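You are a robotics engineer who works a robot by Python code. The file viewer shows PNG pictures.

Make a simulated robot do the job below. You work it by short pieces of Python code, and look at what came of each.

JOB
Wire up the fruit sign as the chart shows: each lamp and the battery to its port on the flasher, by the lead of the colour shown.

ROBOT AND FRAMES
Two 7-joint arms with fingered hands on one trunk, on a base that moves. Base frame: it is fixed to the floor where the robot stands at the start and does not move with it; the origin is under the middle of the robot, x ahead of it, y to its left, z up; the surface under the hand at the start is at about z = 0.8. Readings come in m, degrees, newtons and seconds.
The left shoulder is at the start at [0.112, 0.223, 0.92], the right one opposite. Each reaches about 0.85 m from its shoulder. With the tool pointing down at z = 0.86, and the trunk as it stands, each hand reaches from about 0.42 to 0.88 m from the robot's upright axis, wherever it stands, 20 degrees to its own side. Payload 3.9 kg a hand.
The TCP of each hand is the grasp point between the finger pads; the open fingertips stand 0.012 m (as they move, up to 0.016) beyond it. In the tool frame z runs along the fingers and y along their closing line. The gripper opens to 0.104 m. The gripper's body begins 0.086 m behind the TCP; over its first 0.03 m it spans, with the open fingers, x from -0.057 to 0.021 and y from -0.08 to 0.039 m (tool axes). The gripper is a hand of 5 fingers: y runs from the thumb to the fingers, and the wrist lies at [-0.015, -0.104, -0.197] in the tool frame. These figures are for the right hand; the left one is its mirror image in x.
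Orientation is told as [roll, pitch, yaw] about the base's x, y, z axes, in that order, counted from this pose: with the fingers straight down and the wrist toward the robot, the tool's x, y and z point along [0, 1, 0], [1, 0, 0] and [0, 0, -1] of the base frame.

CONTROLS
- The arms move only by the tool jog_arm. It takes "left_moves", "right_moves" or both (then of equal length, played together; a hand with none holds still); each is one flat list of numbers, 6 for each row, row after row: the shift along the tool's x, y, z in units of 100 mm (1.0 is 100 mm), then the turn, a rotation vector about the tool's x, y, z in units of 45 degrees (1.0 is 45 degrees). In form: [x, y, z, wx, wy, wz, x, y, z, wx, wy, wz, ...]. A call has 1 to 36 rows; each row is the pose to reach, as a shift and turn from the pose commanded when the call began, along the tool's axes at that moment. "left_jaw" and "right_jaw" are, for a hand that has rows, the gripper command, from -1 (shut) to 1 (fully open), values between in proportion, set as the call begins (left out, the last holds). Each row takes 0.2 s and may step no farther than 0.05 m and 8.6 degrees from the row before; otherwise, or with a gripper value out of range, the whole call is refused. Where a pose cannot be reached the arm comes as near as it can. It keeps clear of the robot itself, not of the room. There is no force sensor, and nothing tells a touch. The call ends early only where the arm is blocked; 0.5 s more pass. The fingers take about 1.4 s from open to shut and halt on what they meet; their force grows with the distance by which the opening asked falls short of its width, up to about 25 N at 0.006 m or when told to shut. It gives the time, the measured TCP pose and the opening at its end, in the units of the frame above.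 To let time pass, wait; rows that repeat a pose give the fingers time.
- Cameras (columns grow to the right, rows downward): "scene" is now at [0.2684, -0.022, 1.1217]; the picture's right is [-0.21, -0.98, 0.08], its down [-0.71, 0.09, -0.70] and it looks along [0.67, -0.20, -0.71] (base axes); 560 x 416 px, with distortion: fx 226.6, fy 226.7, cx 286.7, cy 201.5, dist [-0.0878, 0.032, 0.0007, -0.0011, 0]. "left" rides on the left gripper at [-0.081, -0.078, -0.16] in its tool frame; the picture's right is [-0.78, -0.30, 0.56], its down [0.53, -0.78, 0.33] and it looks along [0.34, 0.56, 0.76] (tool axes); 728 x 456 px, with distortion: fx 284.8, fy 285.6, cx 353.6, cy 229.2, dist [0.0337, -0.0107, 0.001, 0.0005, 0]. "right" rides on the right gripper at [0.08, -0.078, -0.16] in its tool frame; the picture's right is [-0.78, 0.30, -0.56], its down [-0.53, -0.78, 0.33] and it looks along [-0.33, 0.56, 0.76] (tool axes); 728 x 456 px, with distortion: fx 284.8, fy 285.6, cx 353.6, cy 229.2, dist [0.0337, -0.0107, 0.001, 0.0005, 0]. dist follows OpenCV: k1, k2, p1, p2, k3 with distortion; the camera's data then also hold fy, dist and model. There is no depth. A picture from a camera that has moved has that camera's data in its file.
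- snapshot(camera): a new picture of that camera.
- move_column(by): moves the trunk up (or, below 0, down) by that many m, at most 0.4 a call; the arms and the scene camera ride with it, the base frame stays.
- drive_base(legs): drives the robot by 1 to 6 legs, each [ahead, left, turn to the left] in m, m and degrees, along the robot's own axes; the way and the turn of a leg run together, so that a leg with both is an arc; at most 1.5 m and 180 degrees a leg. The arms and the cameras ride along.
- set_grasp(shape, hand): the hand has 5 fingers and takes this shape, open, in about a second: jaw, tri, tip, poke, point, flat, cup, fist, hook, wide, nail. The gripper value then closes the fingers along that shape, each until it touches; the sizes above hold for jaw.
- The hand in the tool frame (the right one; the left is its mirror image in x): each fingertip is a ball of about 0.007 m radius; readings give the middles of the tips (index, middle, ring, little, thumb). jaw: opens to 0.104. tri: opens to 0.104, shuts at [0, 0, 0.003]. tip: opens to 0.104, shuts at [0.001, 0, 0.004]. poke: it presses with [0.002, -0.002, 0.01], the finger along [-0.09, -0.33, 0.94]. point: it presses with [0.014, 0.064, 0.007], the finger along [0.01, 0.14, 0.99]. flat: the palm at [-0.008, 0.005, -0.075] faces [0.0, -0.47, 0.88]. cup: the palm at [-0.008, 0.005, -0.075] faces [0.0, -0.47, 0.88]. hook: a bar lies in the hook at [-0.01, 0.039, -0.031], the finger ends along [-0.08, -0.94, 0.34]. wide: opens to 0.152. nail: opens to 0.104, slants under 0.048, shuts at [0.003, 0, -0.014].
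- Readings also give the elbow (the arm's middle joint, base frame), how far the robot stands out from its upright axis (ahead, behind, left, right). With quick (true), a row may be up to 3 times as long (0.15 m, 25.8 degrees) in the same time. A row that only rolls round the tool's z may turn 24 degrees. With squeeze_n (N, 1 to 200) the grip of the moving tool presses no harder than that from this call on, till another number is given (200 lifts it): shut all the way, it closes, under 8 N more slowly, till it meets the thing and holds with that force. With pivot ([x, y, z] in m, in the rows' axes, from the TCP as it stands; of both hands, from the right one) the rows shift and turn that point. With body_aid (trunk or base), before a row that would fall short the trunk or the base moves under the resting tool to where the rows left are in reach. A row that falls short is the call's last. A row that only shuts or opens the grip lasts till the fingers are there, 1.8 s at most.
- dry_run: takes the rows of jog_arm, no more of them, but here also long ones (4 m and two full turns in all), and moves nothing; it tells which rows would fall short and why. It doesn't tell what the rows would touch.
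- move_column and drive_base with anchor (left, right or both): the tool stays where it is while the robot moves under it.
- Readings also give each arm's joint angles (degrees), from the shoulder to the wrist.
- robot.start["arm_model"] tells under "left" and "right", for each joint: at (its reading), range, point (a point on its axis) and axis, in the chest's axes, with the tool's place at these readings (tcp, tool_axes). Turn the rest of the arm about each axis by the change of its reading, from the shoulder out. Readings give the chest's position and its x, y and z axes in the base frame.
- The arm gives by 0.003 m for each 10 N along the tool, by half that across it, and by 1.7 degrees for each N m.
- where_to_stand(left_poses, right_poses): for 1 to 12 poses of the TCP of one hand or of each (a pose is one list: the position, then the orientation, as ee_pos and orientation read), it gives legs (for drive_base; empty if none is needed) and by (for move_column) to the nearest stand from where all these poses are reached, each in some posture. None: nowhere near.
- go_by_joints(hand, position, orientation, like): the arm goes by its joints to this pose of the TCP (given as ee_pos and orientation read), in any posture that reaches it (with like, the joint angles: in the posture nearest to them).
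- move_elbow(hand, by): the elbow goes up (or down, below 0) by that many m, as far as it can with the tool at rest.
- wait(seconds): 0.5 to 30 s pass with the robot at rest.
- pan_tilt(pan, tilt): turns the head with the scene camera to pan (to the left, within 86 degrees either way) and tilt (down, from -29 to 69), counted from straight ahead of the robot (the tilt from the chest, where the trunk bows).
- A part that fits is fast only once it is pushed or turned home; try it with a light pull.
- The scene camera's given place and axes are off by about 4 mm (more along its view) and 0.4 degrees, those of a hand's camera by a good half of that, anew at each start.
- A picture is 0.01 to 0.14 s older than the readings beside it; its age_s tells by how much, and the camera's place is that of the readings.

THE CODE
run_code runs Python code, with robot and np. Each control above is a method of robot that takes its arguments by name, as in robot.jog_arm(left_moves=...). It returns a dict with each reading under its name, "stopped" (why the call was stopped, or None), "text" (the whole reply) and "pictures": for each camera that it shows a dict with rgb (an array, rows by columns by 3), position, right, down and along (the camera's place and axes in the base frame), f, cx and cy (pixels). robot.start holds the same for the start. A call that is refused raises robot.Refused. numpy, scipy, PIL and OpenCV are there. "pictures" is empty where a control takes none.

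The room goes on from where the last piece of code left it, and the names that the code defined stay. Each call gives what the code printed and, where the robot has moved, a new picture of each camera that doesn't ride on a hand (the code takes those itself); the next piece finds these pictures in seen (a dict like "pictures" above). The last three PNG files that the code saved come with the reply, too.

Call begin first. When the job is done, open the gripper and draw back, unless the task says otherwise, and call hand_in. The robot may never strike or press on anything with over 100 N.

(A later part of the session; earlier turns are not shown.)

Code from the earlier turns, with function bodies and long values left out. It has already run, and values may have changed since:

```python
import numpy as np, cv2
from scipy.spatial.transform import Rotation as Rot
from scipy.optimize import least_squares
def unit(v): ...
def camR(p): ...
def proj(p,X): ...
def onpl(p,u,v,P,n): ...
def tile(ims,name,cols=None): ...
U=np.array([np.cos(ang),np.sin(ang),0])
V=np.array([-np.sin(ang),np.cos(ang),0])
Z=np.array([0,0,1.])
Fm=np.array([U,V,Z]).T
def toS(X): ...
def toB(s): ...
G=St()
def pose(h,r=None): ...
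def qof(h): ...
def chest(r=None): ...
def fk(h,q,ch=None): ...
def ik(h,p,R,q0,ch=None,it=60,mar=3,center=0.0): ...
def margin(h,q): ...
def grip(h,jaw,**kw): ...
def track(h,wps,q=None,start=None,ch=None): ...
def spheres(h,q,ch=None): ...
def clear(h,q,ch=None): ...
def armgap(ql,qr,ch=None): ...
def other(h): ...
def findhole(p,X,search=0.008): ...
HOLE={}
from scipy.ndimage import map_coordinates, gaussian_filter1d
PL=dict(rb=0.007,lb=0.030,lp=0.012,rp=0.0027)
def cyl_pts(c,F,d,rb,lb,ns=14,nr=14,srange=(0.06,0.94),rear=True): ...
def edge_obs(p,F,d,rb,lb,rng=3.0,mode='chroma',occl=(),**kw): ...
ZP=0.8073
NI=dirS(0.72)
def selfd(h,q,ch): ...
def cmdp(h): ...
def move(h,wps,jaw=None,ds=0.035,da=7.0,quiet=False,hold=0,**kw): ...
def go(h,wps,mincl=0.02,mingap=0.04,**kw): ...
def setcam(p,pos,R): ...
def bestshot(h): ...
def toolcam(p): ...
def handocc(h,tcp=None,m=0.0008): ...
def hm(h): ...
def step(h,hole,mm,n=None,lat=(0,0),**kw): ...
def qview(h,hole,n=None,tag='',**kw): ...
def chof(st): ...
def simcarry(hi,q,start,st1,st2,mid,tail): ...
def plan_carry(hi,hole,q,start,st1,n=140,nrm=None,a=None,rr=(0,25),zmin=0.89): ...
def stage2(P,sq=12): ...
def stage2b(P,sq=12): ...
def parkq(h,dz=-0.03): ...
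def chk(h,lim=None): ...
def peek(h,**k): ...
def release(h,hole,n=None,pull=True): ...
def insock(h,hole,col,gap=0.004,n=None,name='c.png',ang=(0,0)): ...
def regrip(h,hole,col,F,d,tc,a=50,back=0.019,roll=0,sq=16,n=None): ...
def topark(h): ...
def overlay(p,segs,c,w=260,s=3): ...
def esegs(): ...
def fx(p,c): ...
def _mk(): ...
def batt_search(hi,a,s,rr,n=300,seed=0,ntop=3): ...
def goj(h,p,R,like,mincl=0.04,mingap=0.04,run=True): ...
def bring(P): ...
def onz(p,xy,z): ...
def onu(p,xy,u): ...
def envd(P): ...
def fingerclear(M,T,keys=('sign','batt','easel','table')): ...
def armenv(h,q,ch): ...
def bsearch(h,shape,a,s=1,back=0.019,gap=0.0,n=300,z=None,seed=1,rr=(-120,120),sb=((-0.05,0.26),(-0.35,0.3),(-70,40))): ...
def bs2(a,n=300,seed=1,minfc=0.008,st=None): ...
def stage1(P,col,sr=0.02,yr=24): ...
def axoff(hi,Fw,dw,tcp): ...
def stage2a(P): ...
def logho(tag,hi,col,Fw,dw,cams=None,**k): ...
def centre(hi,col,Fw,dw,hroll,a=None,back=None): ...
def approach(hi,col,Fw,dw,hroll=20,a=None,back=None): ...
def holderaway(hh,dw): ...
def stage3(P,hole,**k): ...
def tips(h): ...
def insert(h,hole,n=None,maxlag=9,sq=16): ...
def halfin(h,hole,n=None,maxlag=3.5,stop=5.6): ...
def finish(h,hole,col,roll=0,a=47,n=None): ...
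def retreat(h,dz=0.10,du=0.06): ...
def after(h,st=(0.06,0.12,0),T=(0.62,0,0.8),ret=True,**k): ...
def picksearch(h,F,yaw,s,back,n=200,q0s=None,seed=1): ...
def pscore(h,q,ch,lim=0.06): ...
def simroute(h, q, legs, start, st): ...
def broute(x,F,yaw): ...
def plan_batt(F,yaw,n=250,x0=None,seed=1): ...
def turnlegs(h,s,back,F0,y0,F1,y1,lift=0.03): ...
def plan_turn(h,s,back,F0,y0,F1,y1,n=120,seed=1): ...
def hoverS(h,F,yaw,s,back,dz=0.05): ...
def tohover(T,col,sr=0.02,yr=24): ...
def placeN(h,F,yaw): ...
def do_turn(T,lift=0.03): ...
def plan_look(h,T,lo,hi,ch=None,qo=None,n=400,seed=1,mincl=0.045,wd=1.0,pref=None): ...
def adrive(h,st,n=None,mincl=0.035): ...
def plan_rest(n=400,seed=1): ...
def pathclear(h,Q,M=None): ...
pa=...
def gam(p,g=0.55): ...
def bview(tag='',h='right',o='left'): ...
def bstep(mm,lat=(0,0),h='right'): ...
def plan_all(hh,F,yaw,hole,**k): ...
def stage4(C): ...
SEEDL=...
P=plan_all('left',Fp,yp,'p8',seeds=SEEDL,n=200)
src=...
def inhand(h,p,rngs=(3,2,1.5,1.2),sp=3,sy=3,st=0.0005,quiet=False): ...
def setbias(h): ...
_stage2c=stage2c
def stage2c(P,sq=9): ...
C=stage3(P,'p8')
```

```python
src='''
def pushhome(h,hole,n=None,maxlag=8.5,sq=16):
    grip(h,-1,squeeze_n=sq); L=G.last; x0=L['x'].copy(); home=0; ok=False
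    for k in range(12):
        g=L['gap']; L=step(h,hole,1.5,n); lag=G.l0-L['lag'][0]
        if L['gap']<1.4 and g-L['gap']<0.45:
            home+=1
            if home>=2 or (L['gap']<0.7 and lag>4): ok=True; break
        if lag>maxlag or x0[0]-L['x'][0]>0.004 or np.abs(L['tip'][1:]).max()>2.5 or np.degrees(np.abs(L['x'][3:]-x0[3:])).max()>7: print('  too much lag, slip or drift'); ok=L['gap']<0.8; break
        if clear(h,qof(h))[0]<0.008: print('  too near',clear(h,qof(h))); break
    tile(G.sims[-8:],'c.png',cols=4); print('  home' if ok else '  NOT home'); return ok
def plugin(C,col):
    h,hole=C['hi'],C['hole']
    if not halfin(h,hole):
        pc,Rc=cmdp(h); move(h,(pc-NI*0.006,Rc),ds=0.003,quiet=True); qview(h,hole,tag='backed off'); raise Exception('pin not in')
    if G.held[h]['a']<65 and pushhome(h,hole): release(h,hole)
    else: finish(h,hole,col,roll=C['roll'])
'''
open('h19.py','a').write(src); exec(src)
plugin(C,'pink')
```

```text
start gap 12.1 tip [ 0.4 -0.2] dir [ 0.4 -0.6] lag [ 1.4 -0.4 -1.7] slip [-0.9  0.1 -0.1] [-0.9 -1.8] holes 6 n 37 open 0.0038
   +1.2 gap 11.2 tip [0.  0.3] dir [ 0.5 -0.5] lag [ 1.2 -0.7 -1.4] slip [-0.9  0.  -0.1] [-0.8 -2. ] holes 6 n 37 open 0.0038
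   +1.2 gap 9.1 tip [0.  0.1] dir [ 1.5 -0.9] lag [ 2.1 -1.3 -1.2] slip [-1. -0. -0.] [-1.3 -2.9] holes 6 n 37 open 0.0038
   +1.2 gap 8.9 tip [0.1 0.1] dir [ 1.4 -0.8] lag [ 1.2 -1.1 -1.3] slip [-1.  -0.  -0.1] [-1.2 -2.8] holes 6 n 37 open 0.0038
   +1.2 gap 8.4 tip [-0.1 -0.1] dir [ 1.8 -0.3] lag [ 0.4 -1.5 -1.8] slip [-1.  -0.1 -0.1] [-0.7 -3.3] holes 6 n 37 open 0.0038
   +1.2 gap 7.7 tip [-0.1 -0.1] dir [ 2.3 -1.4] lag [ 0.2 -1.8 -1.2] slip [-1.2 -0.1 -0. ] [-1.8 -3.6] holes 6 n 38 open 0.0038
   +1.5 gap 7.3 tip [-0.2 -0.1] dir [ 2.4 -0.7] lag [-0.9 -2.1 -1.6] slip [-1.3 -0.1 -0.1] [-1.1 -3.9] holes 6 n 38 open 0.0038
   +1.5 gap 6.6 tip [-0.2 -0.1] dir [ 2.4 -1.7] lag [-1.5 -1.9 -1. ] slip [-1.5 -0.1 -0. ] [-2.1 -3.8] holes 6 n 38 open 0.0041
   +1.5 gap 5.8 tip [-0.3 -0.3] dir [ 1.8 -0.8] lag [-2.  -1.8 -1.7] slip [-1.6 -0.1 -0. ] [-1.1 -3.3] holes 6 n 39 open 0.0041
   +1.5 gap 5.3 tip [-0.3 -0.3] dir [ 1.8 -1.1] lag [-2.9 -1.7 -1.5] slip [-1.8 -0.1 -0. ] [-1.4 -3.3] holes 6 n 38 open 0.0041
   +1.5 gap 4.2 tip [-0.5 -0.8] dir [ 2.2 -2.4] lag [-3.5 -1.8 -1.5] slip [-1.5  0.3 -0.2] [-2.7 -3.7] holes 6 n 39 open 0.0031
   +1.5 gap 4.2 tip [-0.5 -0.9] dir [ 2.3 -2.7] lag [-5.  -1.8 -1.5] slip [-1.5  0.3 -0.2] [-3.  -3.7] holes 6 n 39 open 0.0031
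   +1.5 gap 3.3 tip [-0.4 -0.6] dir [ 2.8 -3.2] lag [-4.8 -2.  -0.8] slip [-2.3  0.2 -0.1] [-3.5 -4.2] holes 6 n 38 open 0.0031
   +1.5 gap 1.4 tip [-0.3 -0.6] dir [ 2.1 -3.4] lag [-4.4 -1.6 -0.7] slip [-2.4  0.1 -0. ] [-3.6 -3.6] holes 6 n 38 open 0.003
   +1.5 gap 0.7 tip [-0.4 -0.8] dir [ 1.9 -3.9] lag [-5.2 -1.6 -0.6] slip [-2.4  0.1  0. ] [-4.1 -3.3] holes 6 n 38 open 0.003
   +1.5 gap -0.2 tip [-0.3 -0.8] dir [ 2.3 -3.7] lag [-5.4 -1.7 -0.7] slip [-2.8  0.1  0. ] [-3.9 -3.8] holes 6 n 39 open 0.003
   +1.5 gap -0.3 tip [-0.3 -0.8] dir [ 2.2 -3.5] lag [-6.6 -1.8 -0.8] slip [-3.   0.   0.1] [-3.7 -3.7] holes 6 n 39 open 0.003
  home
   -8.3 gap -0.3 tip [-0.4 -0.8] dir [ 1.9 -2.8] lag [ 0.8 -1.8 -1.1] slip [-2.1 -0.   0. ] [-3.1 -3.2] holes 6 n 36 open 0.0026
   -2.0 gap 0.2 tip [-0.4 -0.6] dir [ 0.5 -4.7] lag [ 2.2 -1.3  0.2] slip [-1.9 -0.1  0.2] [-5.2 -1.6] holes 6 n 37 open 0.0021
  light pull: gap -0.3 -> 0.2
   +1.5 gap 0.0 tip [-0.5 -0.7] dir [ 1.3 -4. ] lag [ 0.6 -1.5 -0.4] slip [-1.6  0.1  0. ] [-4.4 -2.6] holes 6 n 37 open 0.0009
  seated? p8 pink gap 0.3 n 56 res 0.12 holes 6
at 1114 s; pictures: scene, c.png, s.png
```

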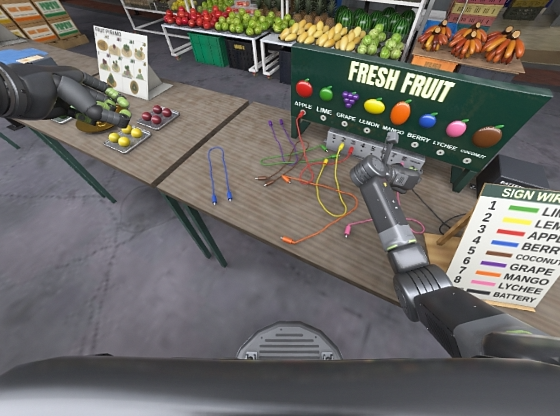

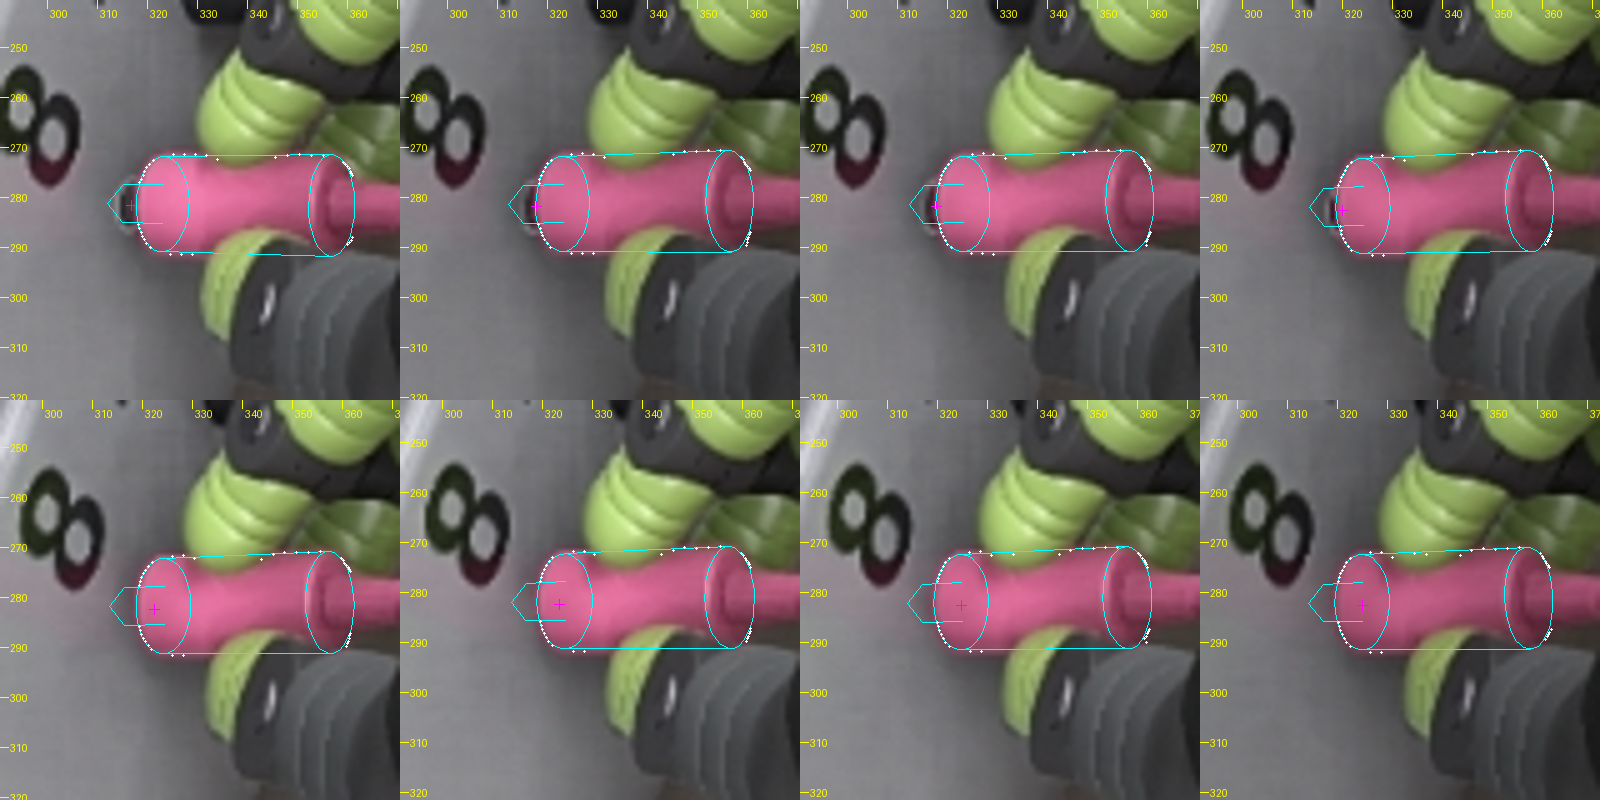

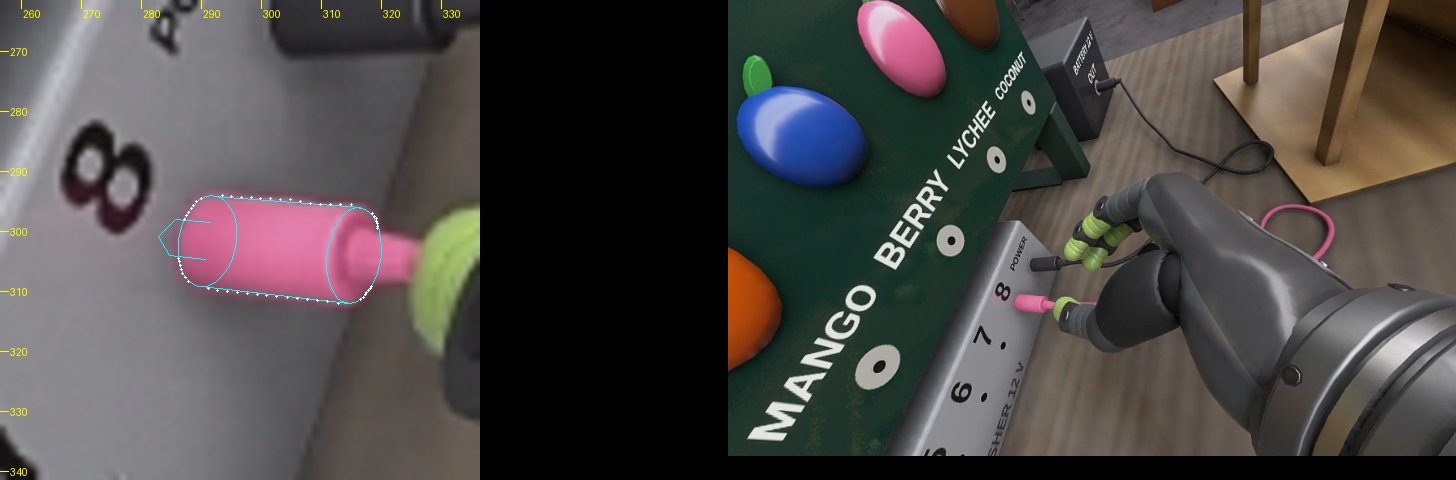

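```python
after('right',st=(0.1,-0.05,0),v0=-0.5,v1=0.35,res=0.0007)
```

```text
via [ 0.63 -0.13  1.23]
  goj right [ 28.  54.  -7. 131.  16. -51.  77.] 0.0 {'cl': (0.043, 'elbow-easel'), 'tip': 0.055, 'gap': 0.358, 'self': np.float64(0.084)}
right gbj [ 0.6275 -0.1304  1.2264] [-39. 104.  39. 131.  -9. -48. 140.] t 1120.9
  goj right [ 48.  65.  -7. 131.  70. -91.  89.] 0.0001 {'cl': (0.112, 'palm-easel'), 'tip': 0.105, 'gap': 0.462, 'self': np.float64(0.216)}
right gbj [ 0.5419 -0.1736  1.1979] [ 63.  80. -30. 131.  75. -75.  94.] t 1125.0
  sweep (0.098, 'right tip')
base [ 0.103 -0.047 -0.5  ] t 1128.2
at 1129 s; pictures: scene, o.png
```

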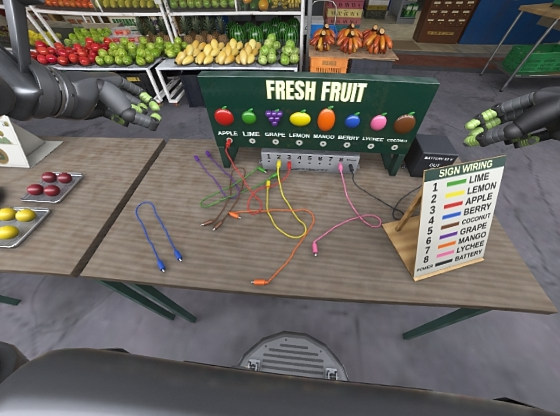

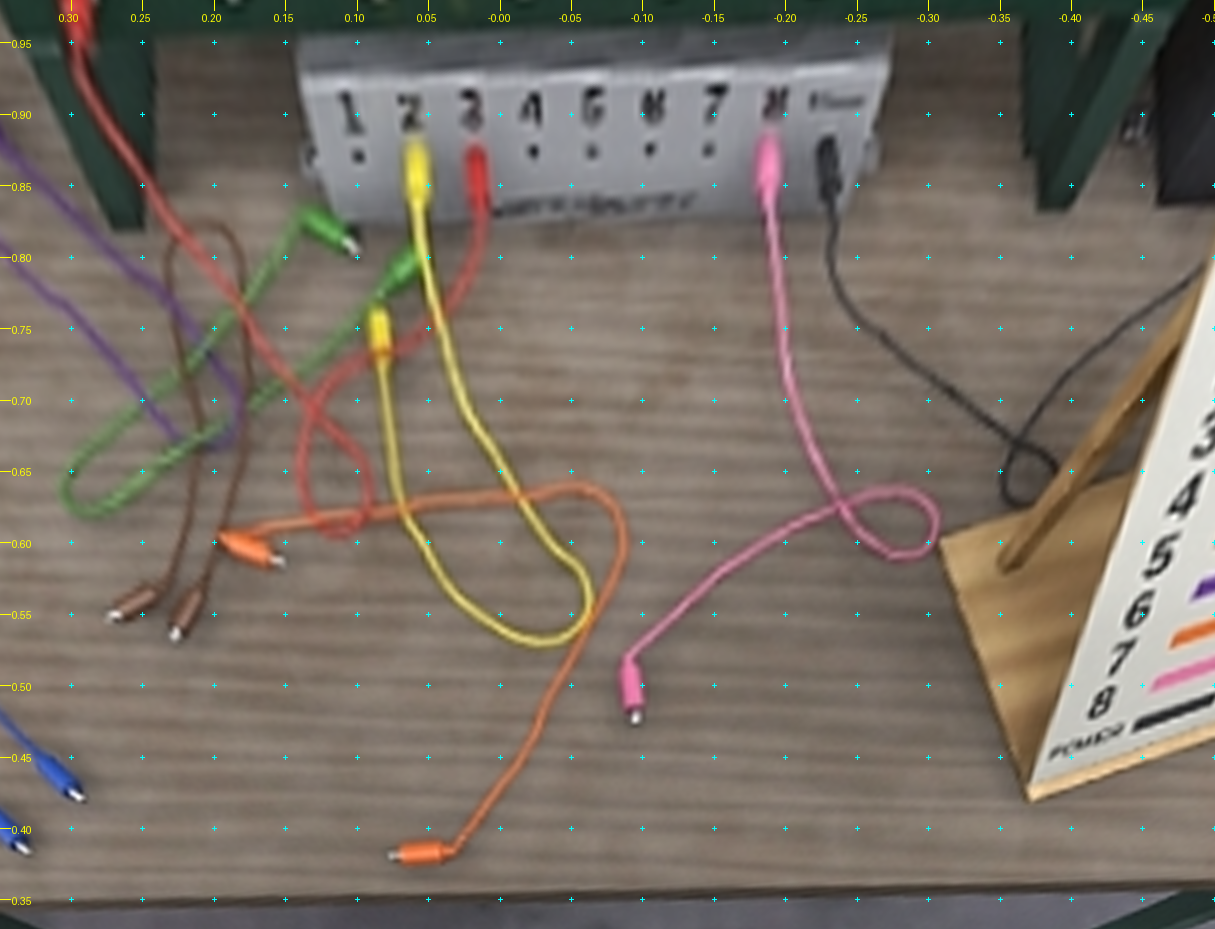

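```python
ch_=chof((0.044,-0.128,27.7))
for q_ in ([28,54,-7,131,16,-51,77],[-39,104,39,131,-9,-48,140]): print(toS(fk('right',np.array(q_,float),ch_)[2][3]).round(3),clear('right',np.array(q_,float),ch_))
src='''
def cartcheck(h,W,mincl,mingap):
    Q,w,mm=track(h,W,qof(h),cmdp(h)); ch=chest()
    if w>0.002: return -1-w,Q[-1],None
    M=hm(h); M=(M[0][::4],M[1][::4]); qo=qof(other(h)); S=Q[::2]+[Q[-1]]; q0=qof(h)
    c0=min(fingerclear(M,fk(h,q0)[:2])[0],clear(h,q0,ch)[0]); lim=min(mincl,c0-0.004)
    cl=min(min(fingerclear(M,fk(h,k)[:2]),clear(h,k,ch)) for k in S); gp=min(armgap(k,qo,ch) if h=='left' else armgap(qo,k,ch) for k in S); sd=min(selfd(h,k,ch) for k in S)
    g0=armgap(q0,qo,ch) if h=='left' else armgap(qo,q0,ch)
    return min(cl[0]-lim,gp-min(mingap,g0-0.004),sd-0.02,(mm-min(5,margin(h,q0)-1))*0.003,(min(k[3] for k in Q)-15)*0.003),Q[-1],(cl,gp,round(mm))
_gojv=goj
def goj(h,p,R,like,mincl=0.04,mingap=0.04,run=True,dq=40):
    q1,e=ik(h,p,R,like,mar=4); el=fk(h,q1)[2][3]; rs=np.random.RandomState(0); p0,R0=cmdp(h); best=(0,None); w=Rot.from_matrix(R@R0.T).as_rotvec()
    for k in range(45):
        t=rs.uniform(0.35,0.65); W=[(p,R)]
        if k: W=[(p0+(p-p0)*t+rs.randn(3)*0.06-U*0.03+Z*0.02,Rot.from_rotvec(rs.randn(3)*0.25).as_matrix()@Rot.from_rotvec(w*t).as_matrix()@R0)]+W
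        s,q,info=cartcheck(h,W,mincl,mingap)
        if s<0: continue
        de=np.linalg.norm(fk(h,q)[2][3]-el)
        if de>0.11 or np.abs(q-q1)[4:].max()>dq+(40 if abs(q1[5])<25 else 0): continue
        s=min(s,0.025)+0.02-0.15*de-0.002*bool(k)
        if s>best[0]: best=(s,W,q,info,de)
        if s>0.034: break
    if best[1] is None:
        print('  no straight way; by joints')
        return _gojv(h,p,R,like,mincl+(0.02 if h=='right' else 0),mingap,run)
    print('  reach',h,best[2].round(0),best[3],'elbow off',round(best[4],3))
    if run: move(h,best[1],ds=0.04,da=7.5,quiet=True); print('    at',toS(pose(h)[0]).round(3),qof(h).round(0),'t',G.r['clock'])
    return best[2]
'''
open('h19.py','a').write(src); exec(src)
T=plan_turn('left',1,0.012,toB([0.487,-0.094,ZP]),-175,toB([0.49,-0.10,ZP]),-240,n=120); T['y0']=-175
Pm=plan_all('right',toB([0.487,-0.094,ZP]),-175,'lychee',n=200)
```

```text
[ 0.381 -0.5    1.039] (0.097, 'fore-easel')
[ 0.381 -0.557  1.265] (0.117, 'flange-easel')
left 1 -175 -240 score 0.9 stand [ 0.1  -0.05 -0.5 ]
    [ 58.  24. -83.  93.  70. -49. -21.]
    [ 68.   4. -84.  63. 103. -84. -95.] 1.78 (0.161, 'wrist-sign') [0.43 0.18 1.07]
    [ 66.   2. -85.  58. 102. -83. -98.] 1.69 (0.161, 'palm-easel') [0.42 0.17 1.06]
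handover stand [  0.026   0.323 -29.527] at [ 0.473 -0.089  0.878] yaw -138 hroll 28 score 0.92
     right [ 71.  12. -83.  61.  34. -92. 106.] (0.109, 'palm-table')
     right [ 68.   9. -84.  54.  32. -86. 107.] (0.059, 'palm-table')
     right [ 71.  11. -83.  60.  34. -91. 107.] (0.099, 'palm-table')
     right [ 74.  19. -74.  57.  62. -82.  55.] (0.118, 'palm-table')
     left [ 55.  20. -69.  61. -17.  23. 115.] (0.097, 'flange-table')
     left [ 53.   8. -67.  48. -17.  25. 109.] (0.064, 'flange-table')
carry: stand [  0.026   0.323 -29.527] roll 3 mid [ 0.52  -0.116  0.932] -42 score -0.5
at 1129 s; pictures: none, as the robot has not moved
```

```python
T['F1']=toB([0.488,-0.098,ZP]); tohover(T,'pink')
```

```text
reach left [ 63.  24. -74.  98.  77. -62. -18.] ((0.1103, 'table'), 0.246, 11) elbow off 0.017
    at [ 0.516 -0.092  0.9  ] [ 62.  24. -73.  98.  76. -62. -19.] t 1135.1
left at [ 0.5131 -0.0897  0.8411] err [-0.8  2.4 -2.7] 0.3 q [ 57.  24. -75.  94.  73. -57. -23.] open 0.0262 t 1135.8
pink coarse 0.73 F [ 0.4842 -0.0909  0.8073] yaw -173.2 n 44 res 0.26
at 1136 s; pictures: scene, c.png
```

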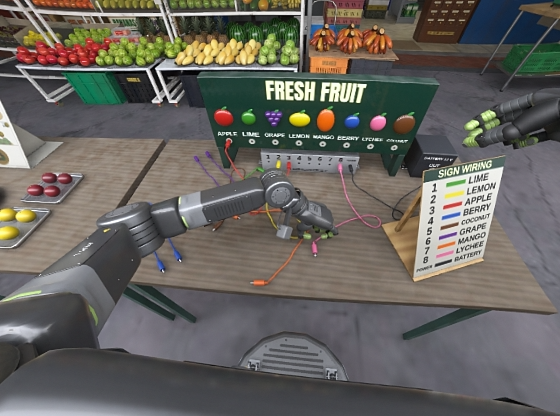

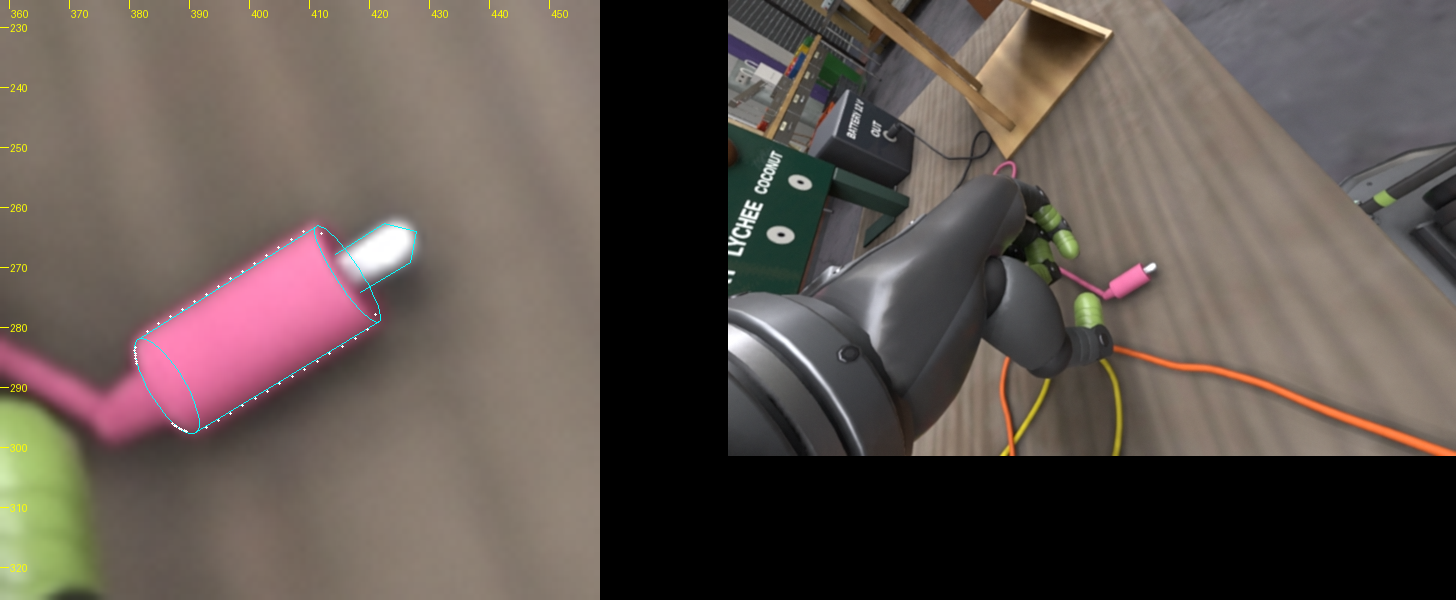

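```python
s=open('h15.py').read(); s=s[s.index('def pickN'):s.index('def chk')].replace('res>0.3 or','res>0.42 or'); exec(s); open('h19.py','a').write('\n'+s)
Fp,yp=do_turn(T); yp=yp+360
pc,Rc=cmdp('left'); go('left',(pc+Z*0.1+V*0.04,None),quiet=True)
SEEDL.append([-0.037,-0.13,0,0.507,-0.06,0.893,88,15])
P=plan_all('left',Fp,yp,'lychee',seeds=SEEDL,n=160,zr=(0.885,0.92))
```

```text
near: F [ 0.4825 -0.0906  0.8073] -174.1 res 0.1 n 44 off [-0.1  0.2  1.6]
  closed: heights 0.0 0.2 open 0.0066 back 14.2 res 0.13 n 39
  inhand dx [ 0.3 -0.1  0. ] rot [-1.3 -0.1] n 46 res 0.08 open 0.0065
left at [ 0.4972 -0.11    0.8239] err [2.1 1.2 0.1] 0.3 q [ 64.   3. -79.  60.  99. -88. -96.] open 0.0068 t 1146.3
  inhand dx [ 0.4 -0.5 -0.4] rot [-3.3 -0.5] n 46 res 0.03 open 0.0068
pink coarse 0.69 F [ 0.4864 -0.1     0.8073] yaw -228.5 n 40 res 0.15
handover stand [-0.06  -0.144 -0.973] at [ 0.469 -0.085  0.907] yaw 102 hroll 17 score 0.86
     left [ 71.  10. -88.  76.  35. -96. 110.] (0.079, 'cam-easel')
     left [ 67.   8. -90.  70.  32. -90. 111.] (0.059, 'palm-table')
     left [ 70.  10. -89.  75.  34. -95. 110.] (0.079, 'cam-easel')
     left [ 76.  22. -82.  85.  55. -85.  76.] (0.137, 'cam-easel')
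     right [ 30.  32. -44.  91. -40.  18. 121.] (0.044, 'palm-easel')
     right [ 31.  21. -45.  82. -43.  17. 116.] (0.052, 'wrist-easel')
carry: stand [ 0.059  0.051 -0.923] roll 0 mid [ 0.643 -0.197  0.904] 35 score 0.96
     right [ 41.   8. -42.  75. -21. -54. 128.] (0.047, 'palm-easel')
     right [ 19.  42. -31. 108.  -7. -50. 128.] (0.047, 'palm-easel')
     right [ 40.  20. -29.  84. -25. -76. 134.] (0.068, 'palm-easel')
     right [ 52.  13. -31.  55. -28. -62. 140.] (0.068, 'fore-easel')
at 1154 s; pictures: scene, pick.png, c.png
```

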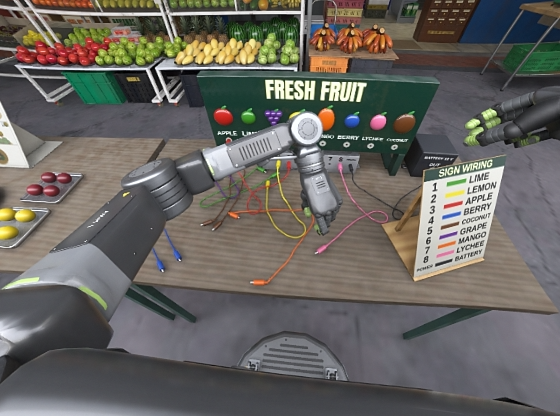

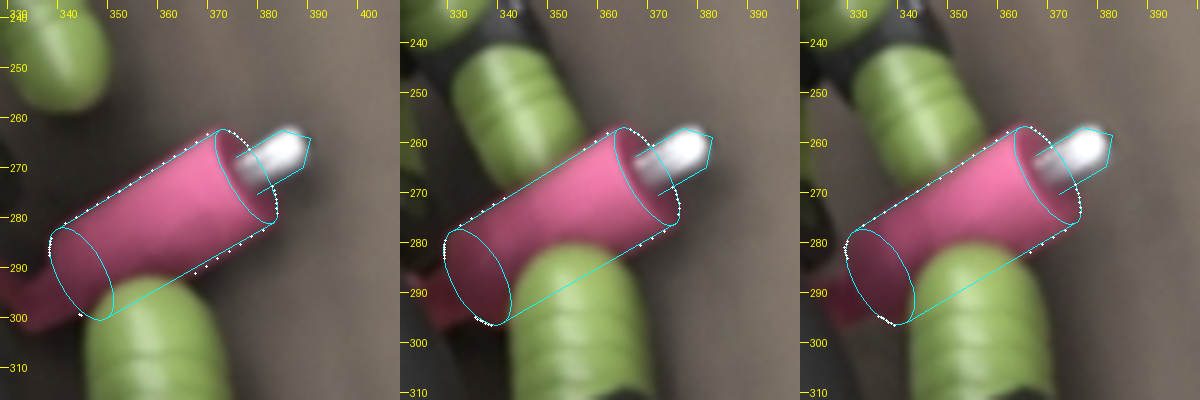

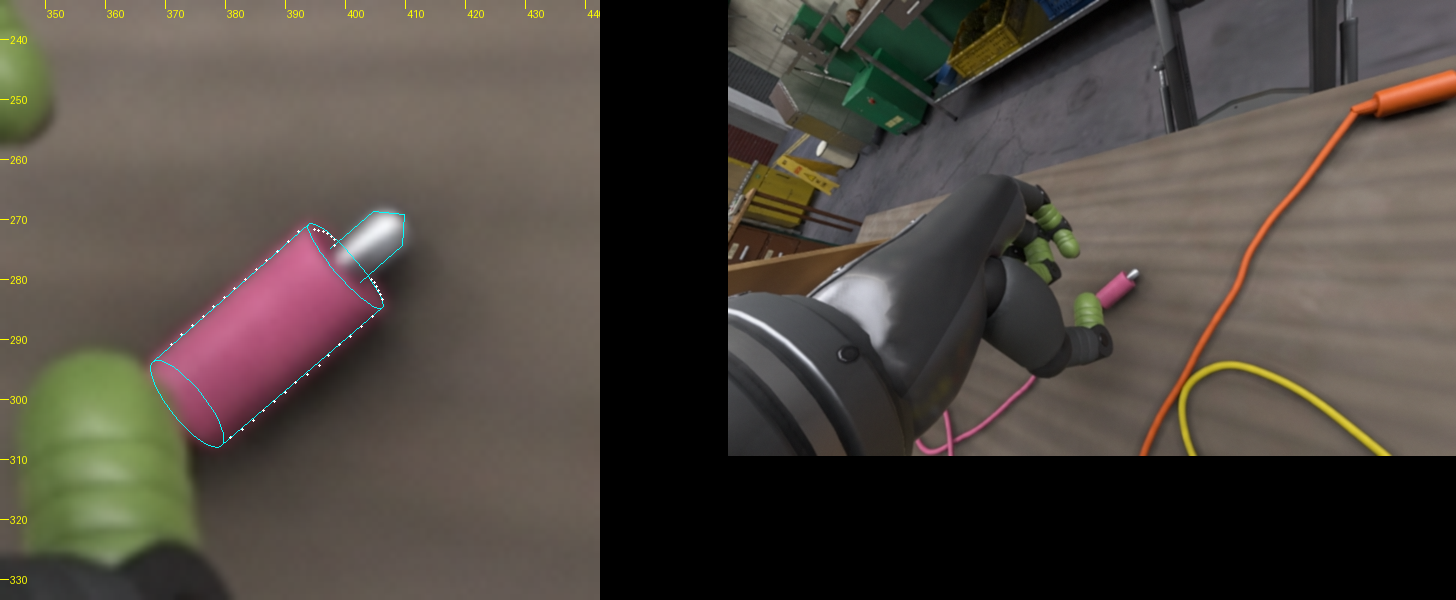

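```python
P['Fh']=toB([0.49,-0.05,0.905]); P['yh']=95
stage1(P,'pink',0.012,12)
```

```text
sweep (0.098, 'right tip')
base [-0.059 -0.142 -0.9  ] t 1155.8
  no straight way; by joints
  goj left [  74.   14.  -85.   84.   39. -102.  109.] 0.0 {'cl': (0.103, 'cam-easel'), 'tip': 0.057, 'gap': 0.183, 'self': np.float64(0.156)}
left gbj [ 0.4753 -0.0873  0.903 ] [  72.   14.  -83.   85.   36. -104.  107.] t 1162.2
left at [ 0.4764 -0.0886  0.8441] err [ 0.5 -1.2  0.3] 0.4 q [ 67.  12. -86.  80.  32. -97. 109.] open 0.0268 t 1163.1
pink coarse 0.76 F [ 0.4862 -0.0976  0.8073] yaw 131.2 n 56 res 0.16
at 1163 s; pictures: scene, c.png
```

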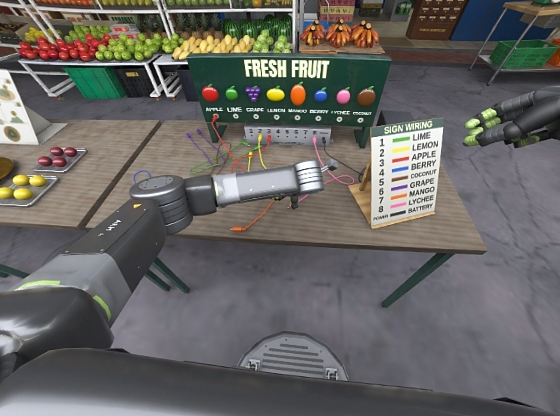

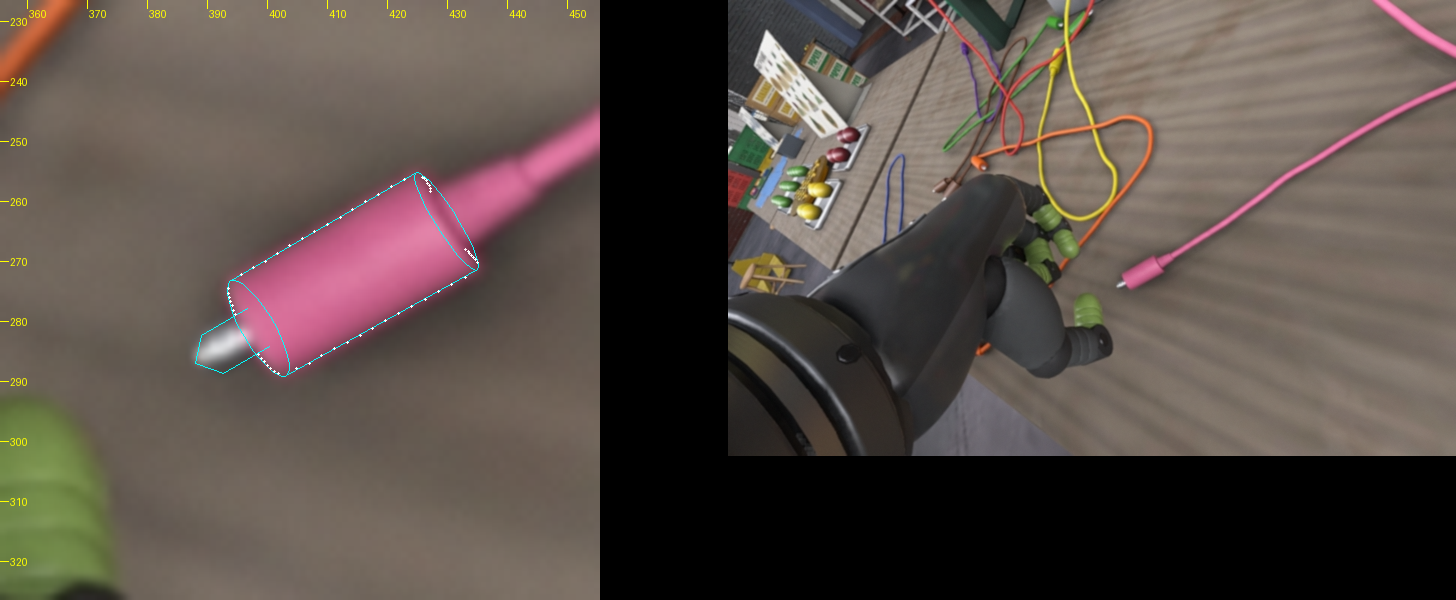

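```python
stage2a(P); stage2c(P)
C=stage3(P,'lychee')
if C['sc']>0.45: stage4(C)
```

```text
near: F [ 0.4861 -0.0979  0.8073] 131.0 res 0.13 n 50 off [-1.5 -0.4 -0.7]
  closed: heights -0.6 -0.6 open 0.0086 back 4.4 res 0.14 n 36
  inhand dx [-0.3 -0.4 -0.1] rot [-1.8  0.6] n 44 res 0.07 open 0.0085
left at [ 0.4886 -0.0532  0.8934] err [1.9 0.6 1.4] 0.3 q [ 73.  24. -79.  80.  56. -81.  61.] open 0.0085 t 1173.3
  inhand dx [-0.3 -0.3  0.1] rot [0.5 0.1] n 44 res 0.07 open 0.0085
  bring gap 30.1
  reach right [ 36.  32. -54.  96.   7.  -1.  78.] ((0.0618, 'easel'), 0.022, 12) elbow off 0.004
    at [ 0.471 -0.133  0.976] [ 35.  32. -53.  97.  10.  -1.  74.] t 1177.5
  fit2 F [ 0.491  -0.0498  0.9056] dF [-0.7  1.  -1.6] yaw 92.6 pitch 2.2 n [37, 19] res 0.08 shifts [ 0.2  0.6  0.5 -0.7]
  gap 24.8
   near back 42.7 up -17.3 y -0.4 a 56.0 yaw -1.0 idx [ 8.4 20.3  4.2] mid [-8.5 19.9  4.3] th [  0.3 -20.9   3.7] t 1179.9
  gap 7.2
  spread of estimates [0.3 0.6 1. ]
   fine back 19.5 up -0.9 y -1.4 a 55.9 yaw 0.5 idx [ 8.4 20.3  4.2] mid [-8.5 19.9  4.3] th [  0.3 -20.9   3.7] t 1181.7
   fine back 19.0 up 1.0 y -1.1 a 55.5 yaw 0.6 idx [ 8.4 20.3  4.2] mid [-8.5 19.9  4.3] th [  0.3 -20.9   3.7] t 1182.2
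   fine back 17.4 up -1.9 y 1.5 a 55.5 yaw 0.2 idx [ 8.4 20.3  4.2] mid [-8.5 19.9  4.3] th [  0.3 -20.9   3.7] t 1182.6
   fine back 20.1 up 1.3 y 0.2 a 55.6 yaw 0.5 idx [ 8.4 20.3  4.2] mid [-8.5 19.9  4.3] th [  0.3 -20.9   3.7] t 1183.1
   fine back 20.7 up 2.8 y 0.5 a 56.2 yaw 0.1 idx [ 8.4 20.3  4.2] mid [-8.5 19.9  4.3] th [  0.3 -20.9   3.7] t 1183.7
  closed idx [9.  9.  3.7] mid [-8.9  6.7  4.9] th [ -0.1 -15.1   3. ] t 1185.6
  closed idx [8.9 8.8 4.1] mid [-7.6  9.1  4.2] th [  0.3 -13.7   3.3] t 1189.5
   free back 19.4 up 0.4 y 0.4 a 57.0 yaw -2.2 idx [8.9 8.8 4.1] mid [-9.5  9.5  3.9] th [  0.3 -13.7   3.3] t 1193.3
   free back 19.6 up 0.1 y 0.5 a 57.0 yaw -1.6 idx [8.9 8.8 4.1] mid [-9.5  9.5  3.9] th [  0.3 -13.7   3.3] t 1194.0
  inhand dx [-0.3 -0.1 -0.1] rot [ 1.5 -0.8] n 38 res 0.18 open 0.0055
  reach left [ 82.  83. -51. 131.  76. -71.  96.] ((0.2586, 'table'), 0.162, 13) elbow off 0.018
    at [0.364 0.122 1.199] [ 82.  83. -51. 132.  76. -71.  96.] t 1199.5
  inhand dx [-0.3 -0.  -0.2] rot [ 1.9 -0.8] n 39 res 0.15 open 0.0055
carry: stand [  0.156   0.083 -12.889] roll 17 mid [ 0.598 -0.178  0.89 ] 52 score 0.77
     right [ 30.   2. -19.  83.   5. -49.  84.] (0.029, 'flange-easel')
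     right [  4.  33. -10. 115.  39. -47.  71.] (0.029, 'flange-easel')
     right [ 30.   0.  -7.  98. -20. -74. 109.] (0.051, 'flange-easel')
     right [ 41.  -2.  -7.  74. -22. -63. 115.] (0.063, 'fore-easel')
  carry check {'q': array([ 28.9928,  -0.9442, -17.2519,  81.3001,   0.6675, -50.9498,  83.1281]), 'err': np.float64(0.0), 'mar': 22, 'cl': (0.034, 'palm-easel'), 'gap': 0.3}
  inhand dx [-0.5 -0.2 -0.1] rot [ 0.8 -1.7] n 39 res 0.09 open 0.0052
  inhand dx [-0.3 -0.2  0.1] rot [-1.4 -0.7] n 38 res 0.06 open 0.004
  inhand dx [-0.3 -0.2  0.2] rot [-2.1 -0.4] n 38 res 0.07 open 0.004
  t 1206.0 [ 33.   9. -31.  82.   3. -51.  98.]
  base [-0.003 -0.087 -3.7  ] [ 26.  16. -30.  94.   9. -53.  95.] pred [ 27.  16. -30.  96.   8. -54.  96.] (0.033, 'palm-easel') tcp [ 0.584 -0.197  0.891] 
  base [ 0.047 -0.029 -7.4  ] [ 20.  24. -28. 104.  16. -53.  93.] pred [ 21.  24. -28. 106.  15. -54.  93.] (0.03, 'palm-easel') tcp [ 0.586 -0.2    0.891] 
  base [ 0.106  0.024 -9.4  ] [ 13.  33. -24. 111.  23. -50.  90.] pred [ 15.  33. -24. 112.  23. -50.  91.] (0.029, 'palm-easel') tcp [ 0.585 -0.2    0.893] 
  base [  0.157   0.083 -13.4  ] [  8.  42. -21. 114.  33. -44.  87.] pred [  8.  43. -20. 117.  32. -44.  88.] (0.026, 'palm-easel') tcp [ 0.584 -0.204  0.892] 
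  inhand dx [-0.2 -0.2  0.1] rot [-1.6 -1.9] n 38 res 0.05 open 0.0035
  carry check {'q': array([ 37.912 ,   3.8281, -17.1169,  77.6032, -20.0626, -68.6312, 125.2621]), 'err': np.float64(0.0), 'mar': 27, 'cl': (0.026, 'palm-easel'), 'gap': 0.376}
  inhand dx [-0.2 -0.2  0.1] rot [-1.4 -2. ] n 38 res 0.06 open 0.0035
  inhand dx [-0.2 -0.1  0.1] rot [-2.3 -2. ] n 38 res 0.05 open 0.0035
  inhand dx [-0.2 -0.1  0. ] rot [-2.1 -2.2] n 38 res 0.06 open 0.0035
  inhand dx [-0.2 -0.1 -0. ] rot [-1.5 -2.6] n 38 res 0.04 open 0.0035
  t 1222.8 [ 40.  10. -27.  78. -14. -71. 133.]
   aligned gap 12.4 tip [-0.1 -0.2] dir [0.8 0.5] lag [ 2.7 -0.1 -1.1] slip [-0.3 -0.1 -0. ] [-1.1 -2.8] holes 2 n 38 open 0.0035
  q [ 43.   9. -27.  74. -14. -69. 133.] (0.061, 'fore-easel') idx [9.5 7.7 4.7] mid [-9.5  9.5  3.9] th [ -0.7 -11.8   3.3] t 1225.4
at 1225 s; pictures: scene, ho.png, carry.png, c.png
```

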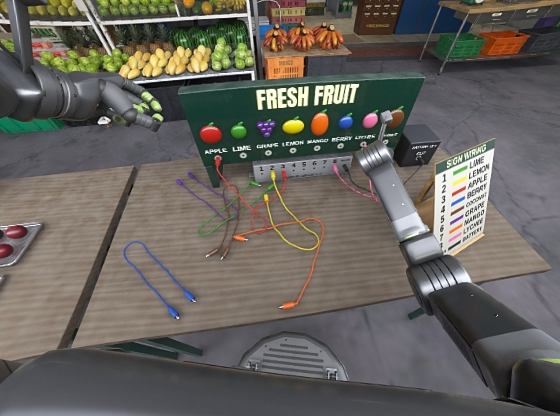

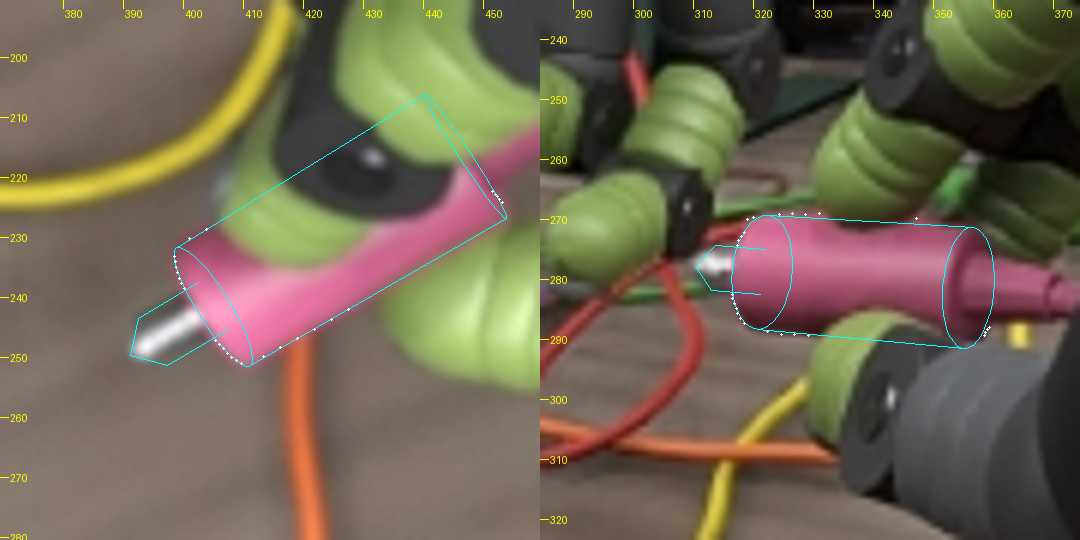

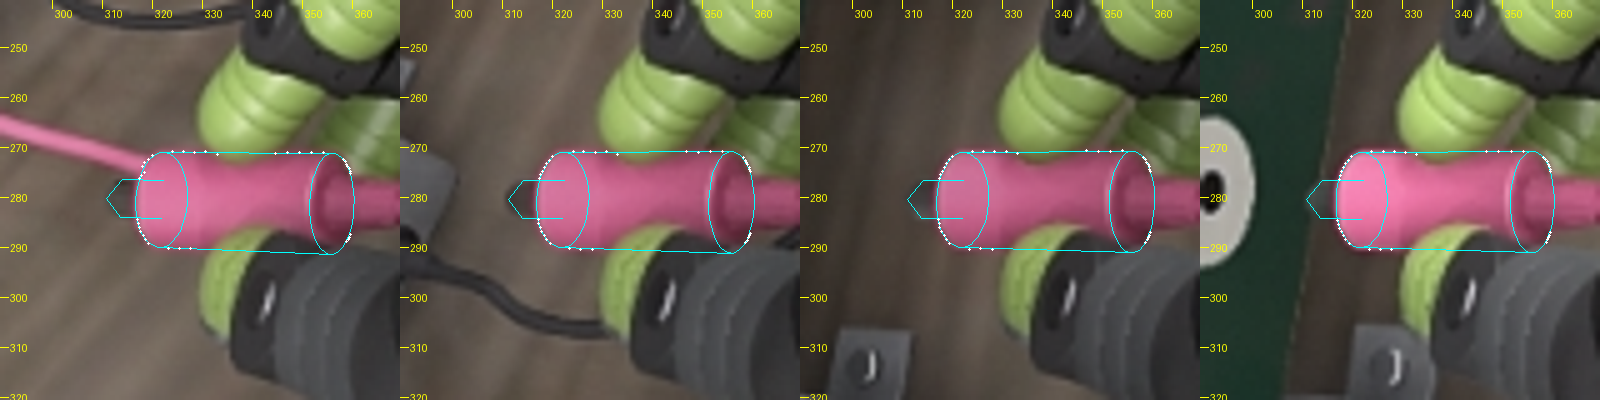

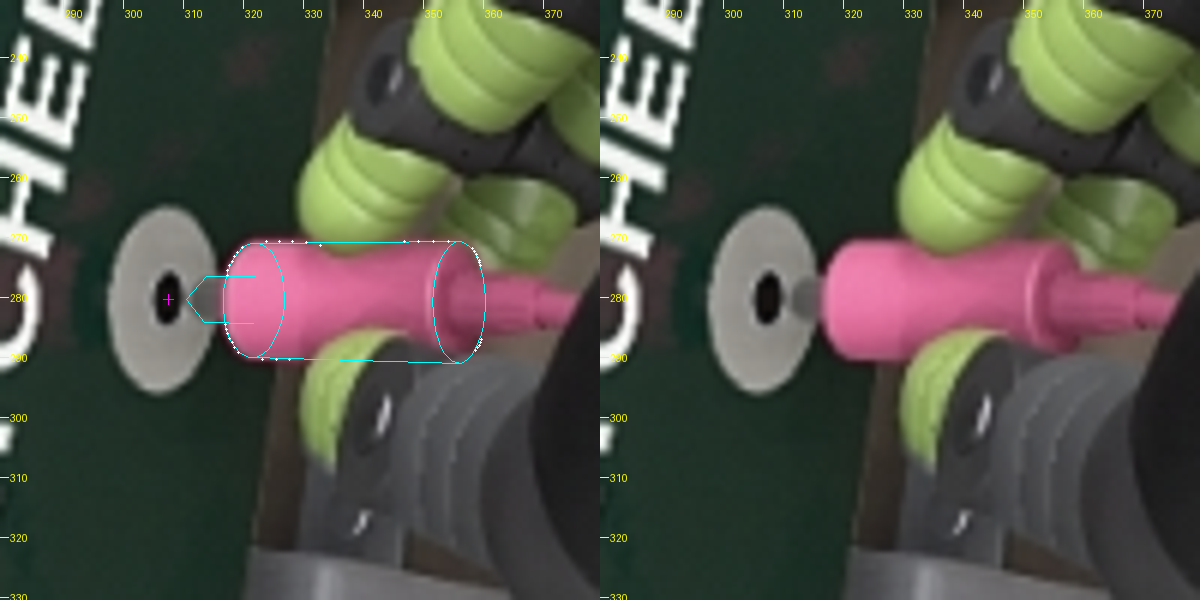

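```python
src='''
SIGN=('apple','lime','grape','lemon','mango','berry','lychee','coconut')
def ring2(p,X,R=0.012):
    l=np.cross(Z,NI); c=proj(p,X); H_,W_=p['rgb'].shape[:2]
    if (X-p['position'])@camR(p)[:,2]<0.08 or not(0<c[0]<W_ and 0<c[1]<H_): return None
    im=p['rgb'].astype(float); L=im.mean(2); sh=np.zeros(2); th=np.linspace(0,2*np.pi,48,endpoint=False)[:,None]
    m0=proj(p,X+R*(np.cos(th)*l+np.sin(th)*Z)); t=np.roll(m0,-1,0)-np.roll(m0,1,0); t/=np.linalg.norm(t,axis=1)[:,None]; nn=np.stack([t[:,1],-t[:,0]],1); nn*=np.sign(((m0-c)*nn).sum(1))[:,None]; b=0
    if np.linalg.norm(m0-c,axis=1).min()<3.5: return None
    smp=lambda xy:np.stack([map_coordinates(im[...,k],[xy[:,1],xy[:,0]],order=1,mode='nearest') for k in range(3)],1)
    for rng in (2.5,1.4,1.0):
        m=m0+sh+b*nn; ts=np.arange(-rng,rng+0.01,0.1); xy=m[:,None]+ts[None,:,None]*nn[:,None]; v=map_coordinates(L,[xy[...,1],xy[...,0]],order=1,mode='nearest')
        g=-np.gradient(gaussian_filter1d(v,4,axis=1,mode='nearest'),axis=1); off=ts[g.argmax(1)]; e=m+off[:,None]*nn; i_,o_=smp(e-1.6*nn),smp(e+1.8*nn)
        ok=(i_.max(1)-i_.min(1)<0.2*i_.max(1))&(o_[:,1]>o_[:,0]*1.15)&(i_.mean(1)>1.7*o_.mean(1))&(e[:,0]>3)&(e[:,0]<W_-4)&(e[:,1]>3)&(e[:,1]<H_-4)
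        if ok.sum()<22: return None
        s=least_squares(lambda x:np.r_[(nn@x[:2]+x[2]-off)[ok],(b+x[2])*1.0],np.zeros(3),loss='cauchy',f_scale=0.25); sh+=s.x[:2]; b+=s.x[2]
    return c+sh,int(ok.sum()),b
def pnp(p,skip=(),verbose=True):
    O=[]
    for n,X in HOLE.items():
        if n=='batt': continue
        k=max(1,np.linalg.norm(X-p['position'])/0.25)
        if n not in skip and n not in G.filled:
            f=findhole(p,X,0.004)
            if f and f[1]>0.8: O.append((n,X,f[0],0.12*k)); continue
        if n in SIGN:
            f=ring2(p,X+NI*RINGD)
            if f: O.append((n+'*',X+NI*RINGD,f[0],0.25*k))
    if not O:
        if verbose: print('  no holes seen')
        return p,[]
    R=camR(p); mk=lambda x:setcam(p,p['position']+x[:3],Rot.from_rotvec(x[3:]).as_matrix()@R)
    def f(x): return np.r_[((np.atleast_2d(proj(mk(x),[o[1] for o in O]))-[o[2] for o in O])/np.array([[o[3]] for o in O])).ravel(),x[:3]/0.0006,x[3:]/0.0015]
    s=least_squares(f,np.zeros(6),loss='soft_l1',f_scale=2,x_scale=0.001)
    if verbose: print('  pnp',[o[0] for o in O],'shift',(s.x[:3]@Fm*1000).round(1),'rot',np.degrees(s.x[3:]).round(2),'res',round(float(np.abs(s.fun[:-6]).max()*0.12),2))
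    return mk(s.x),[o[0] for o in O]
RINGD=0.0
def handscore(h,q,ch):
    S,rad,nm=spheres(h,q,ch); E=envd(S); return min(((E['easel']-rad).min()-0.025)*0.8,(E['sign'][8:]-rad[8:]).min(),(E['table'][8:]-rad[8:]).min()+0.005)/0.035
'''
open('h19.py','a').write(src); exec(src)
s=open('h17.py').read(); s=s[s.index('def simcarry'):s.index('def plan_carry')].replace('handscore(hi,x,ch)+0.3','handscore(hi,x,ch)+0.1'); exec(s); open('h19.py','a').write('\n'+s)
for p in (bestshot('right'),G.bshots[0],G.bshots[1],pa):
    for n in SIGN:
        f=findhole(p,HOLE[n],0.004); r=ring2(p,HOLE[n])
        if f and r: print(n,(r[0]-f[0]).round(2),r[1],round(r[2],2),(onpl(p,*r[0],HOLE[n],NI)-onpl(p,*f[0],HOLE[n],NI)).dot(Fm).round(4)*1000)
```

```text
berry [-0.34 -0.2 ] 48 -1.05 [ 0.  -0.2  0.4]
lychee [-0.42 -0.01] 40 -0.94 [-0.   0.1  0.5]
coconut [-0.36 -0.07] 48 -0.71 [-0.   0.2  0.5]
lemon [-0.09 -0.41] 43 -0.54 [ 0.  -0.6  0.4]
mango [-0.35 -0.06] 48 -0.62 [ 0.  -0.2  0.7]
berry [-0.25 -0.03] 48 -0.56 [ 0.  -0.   0.5]
lychee [-0.23 -0.15] 48 -0.49 [ 0.  -0.1  0.6]
coconut [-0.33 -0.12] 48 -0.54 [-0.   0.2  0.8]
lemon [-0.14 -0.18] 44 -0.61 [ 0.  -0.3  0.4]
mango [-0.25 -0.15] 48 -0.53 [ 0.  -0.2  0.6]
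berry [-0.19 -0.12] 48 -0.54 [ 0.  -0.   0.5]
lychee [-0.22 -0.19] 48 -0.49 [-0.   0.   0.6]
coconut [-0.25 -0.12] 48 -0.42 [-0.   0.3  0.7]
lychee [0.55 0.28] 44 -1.02 [-0.   0.5  0. ]
coconut [0.41 0.03] 48 -0.45 [-0.   0.8 -0.1]
at 1225 s; pictures: none, as the robot has not moved
```

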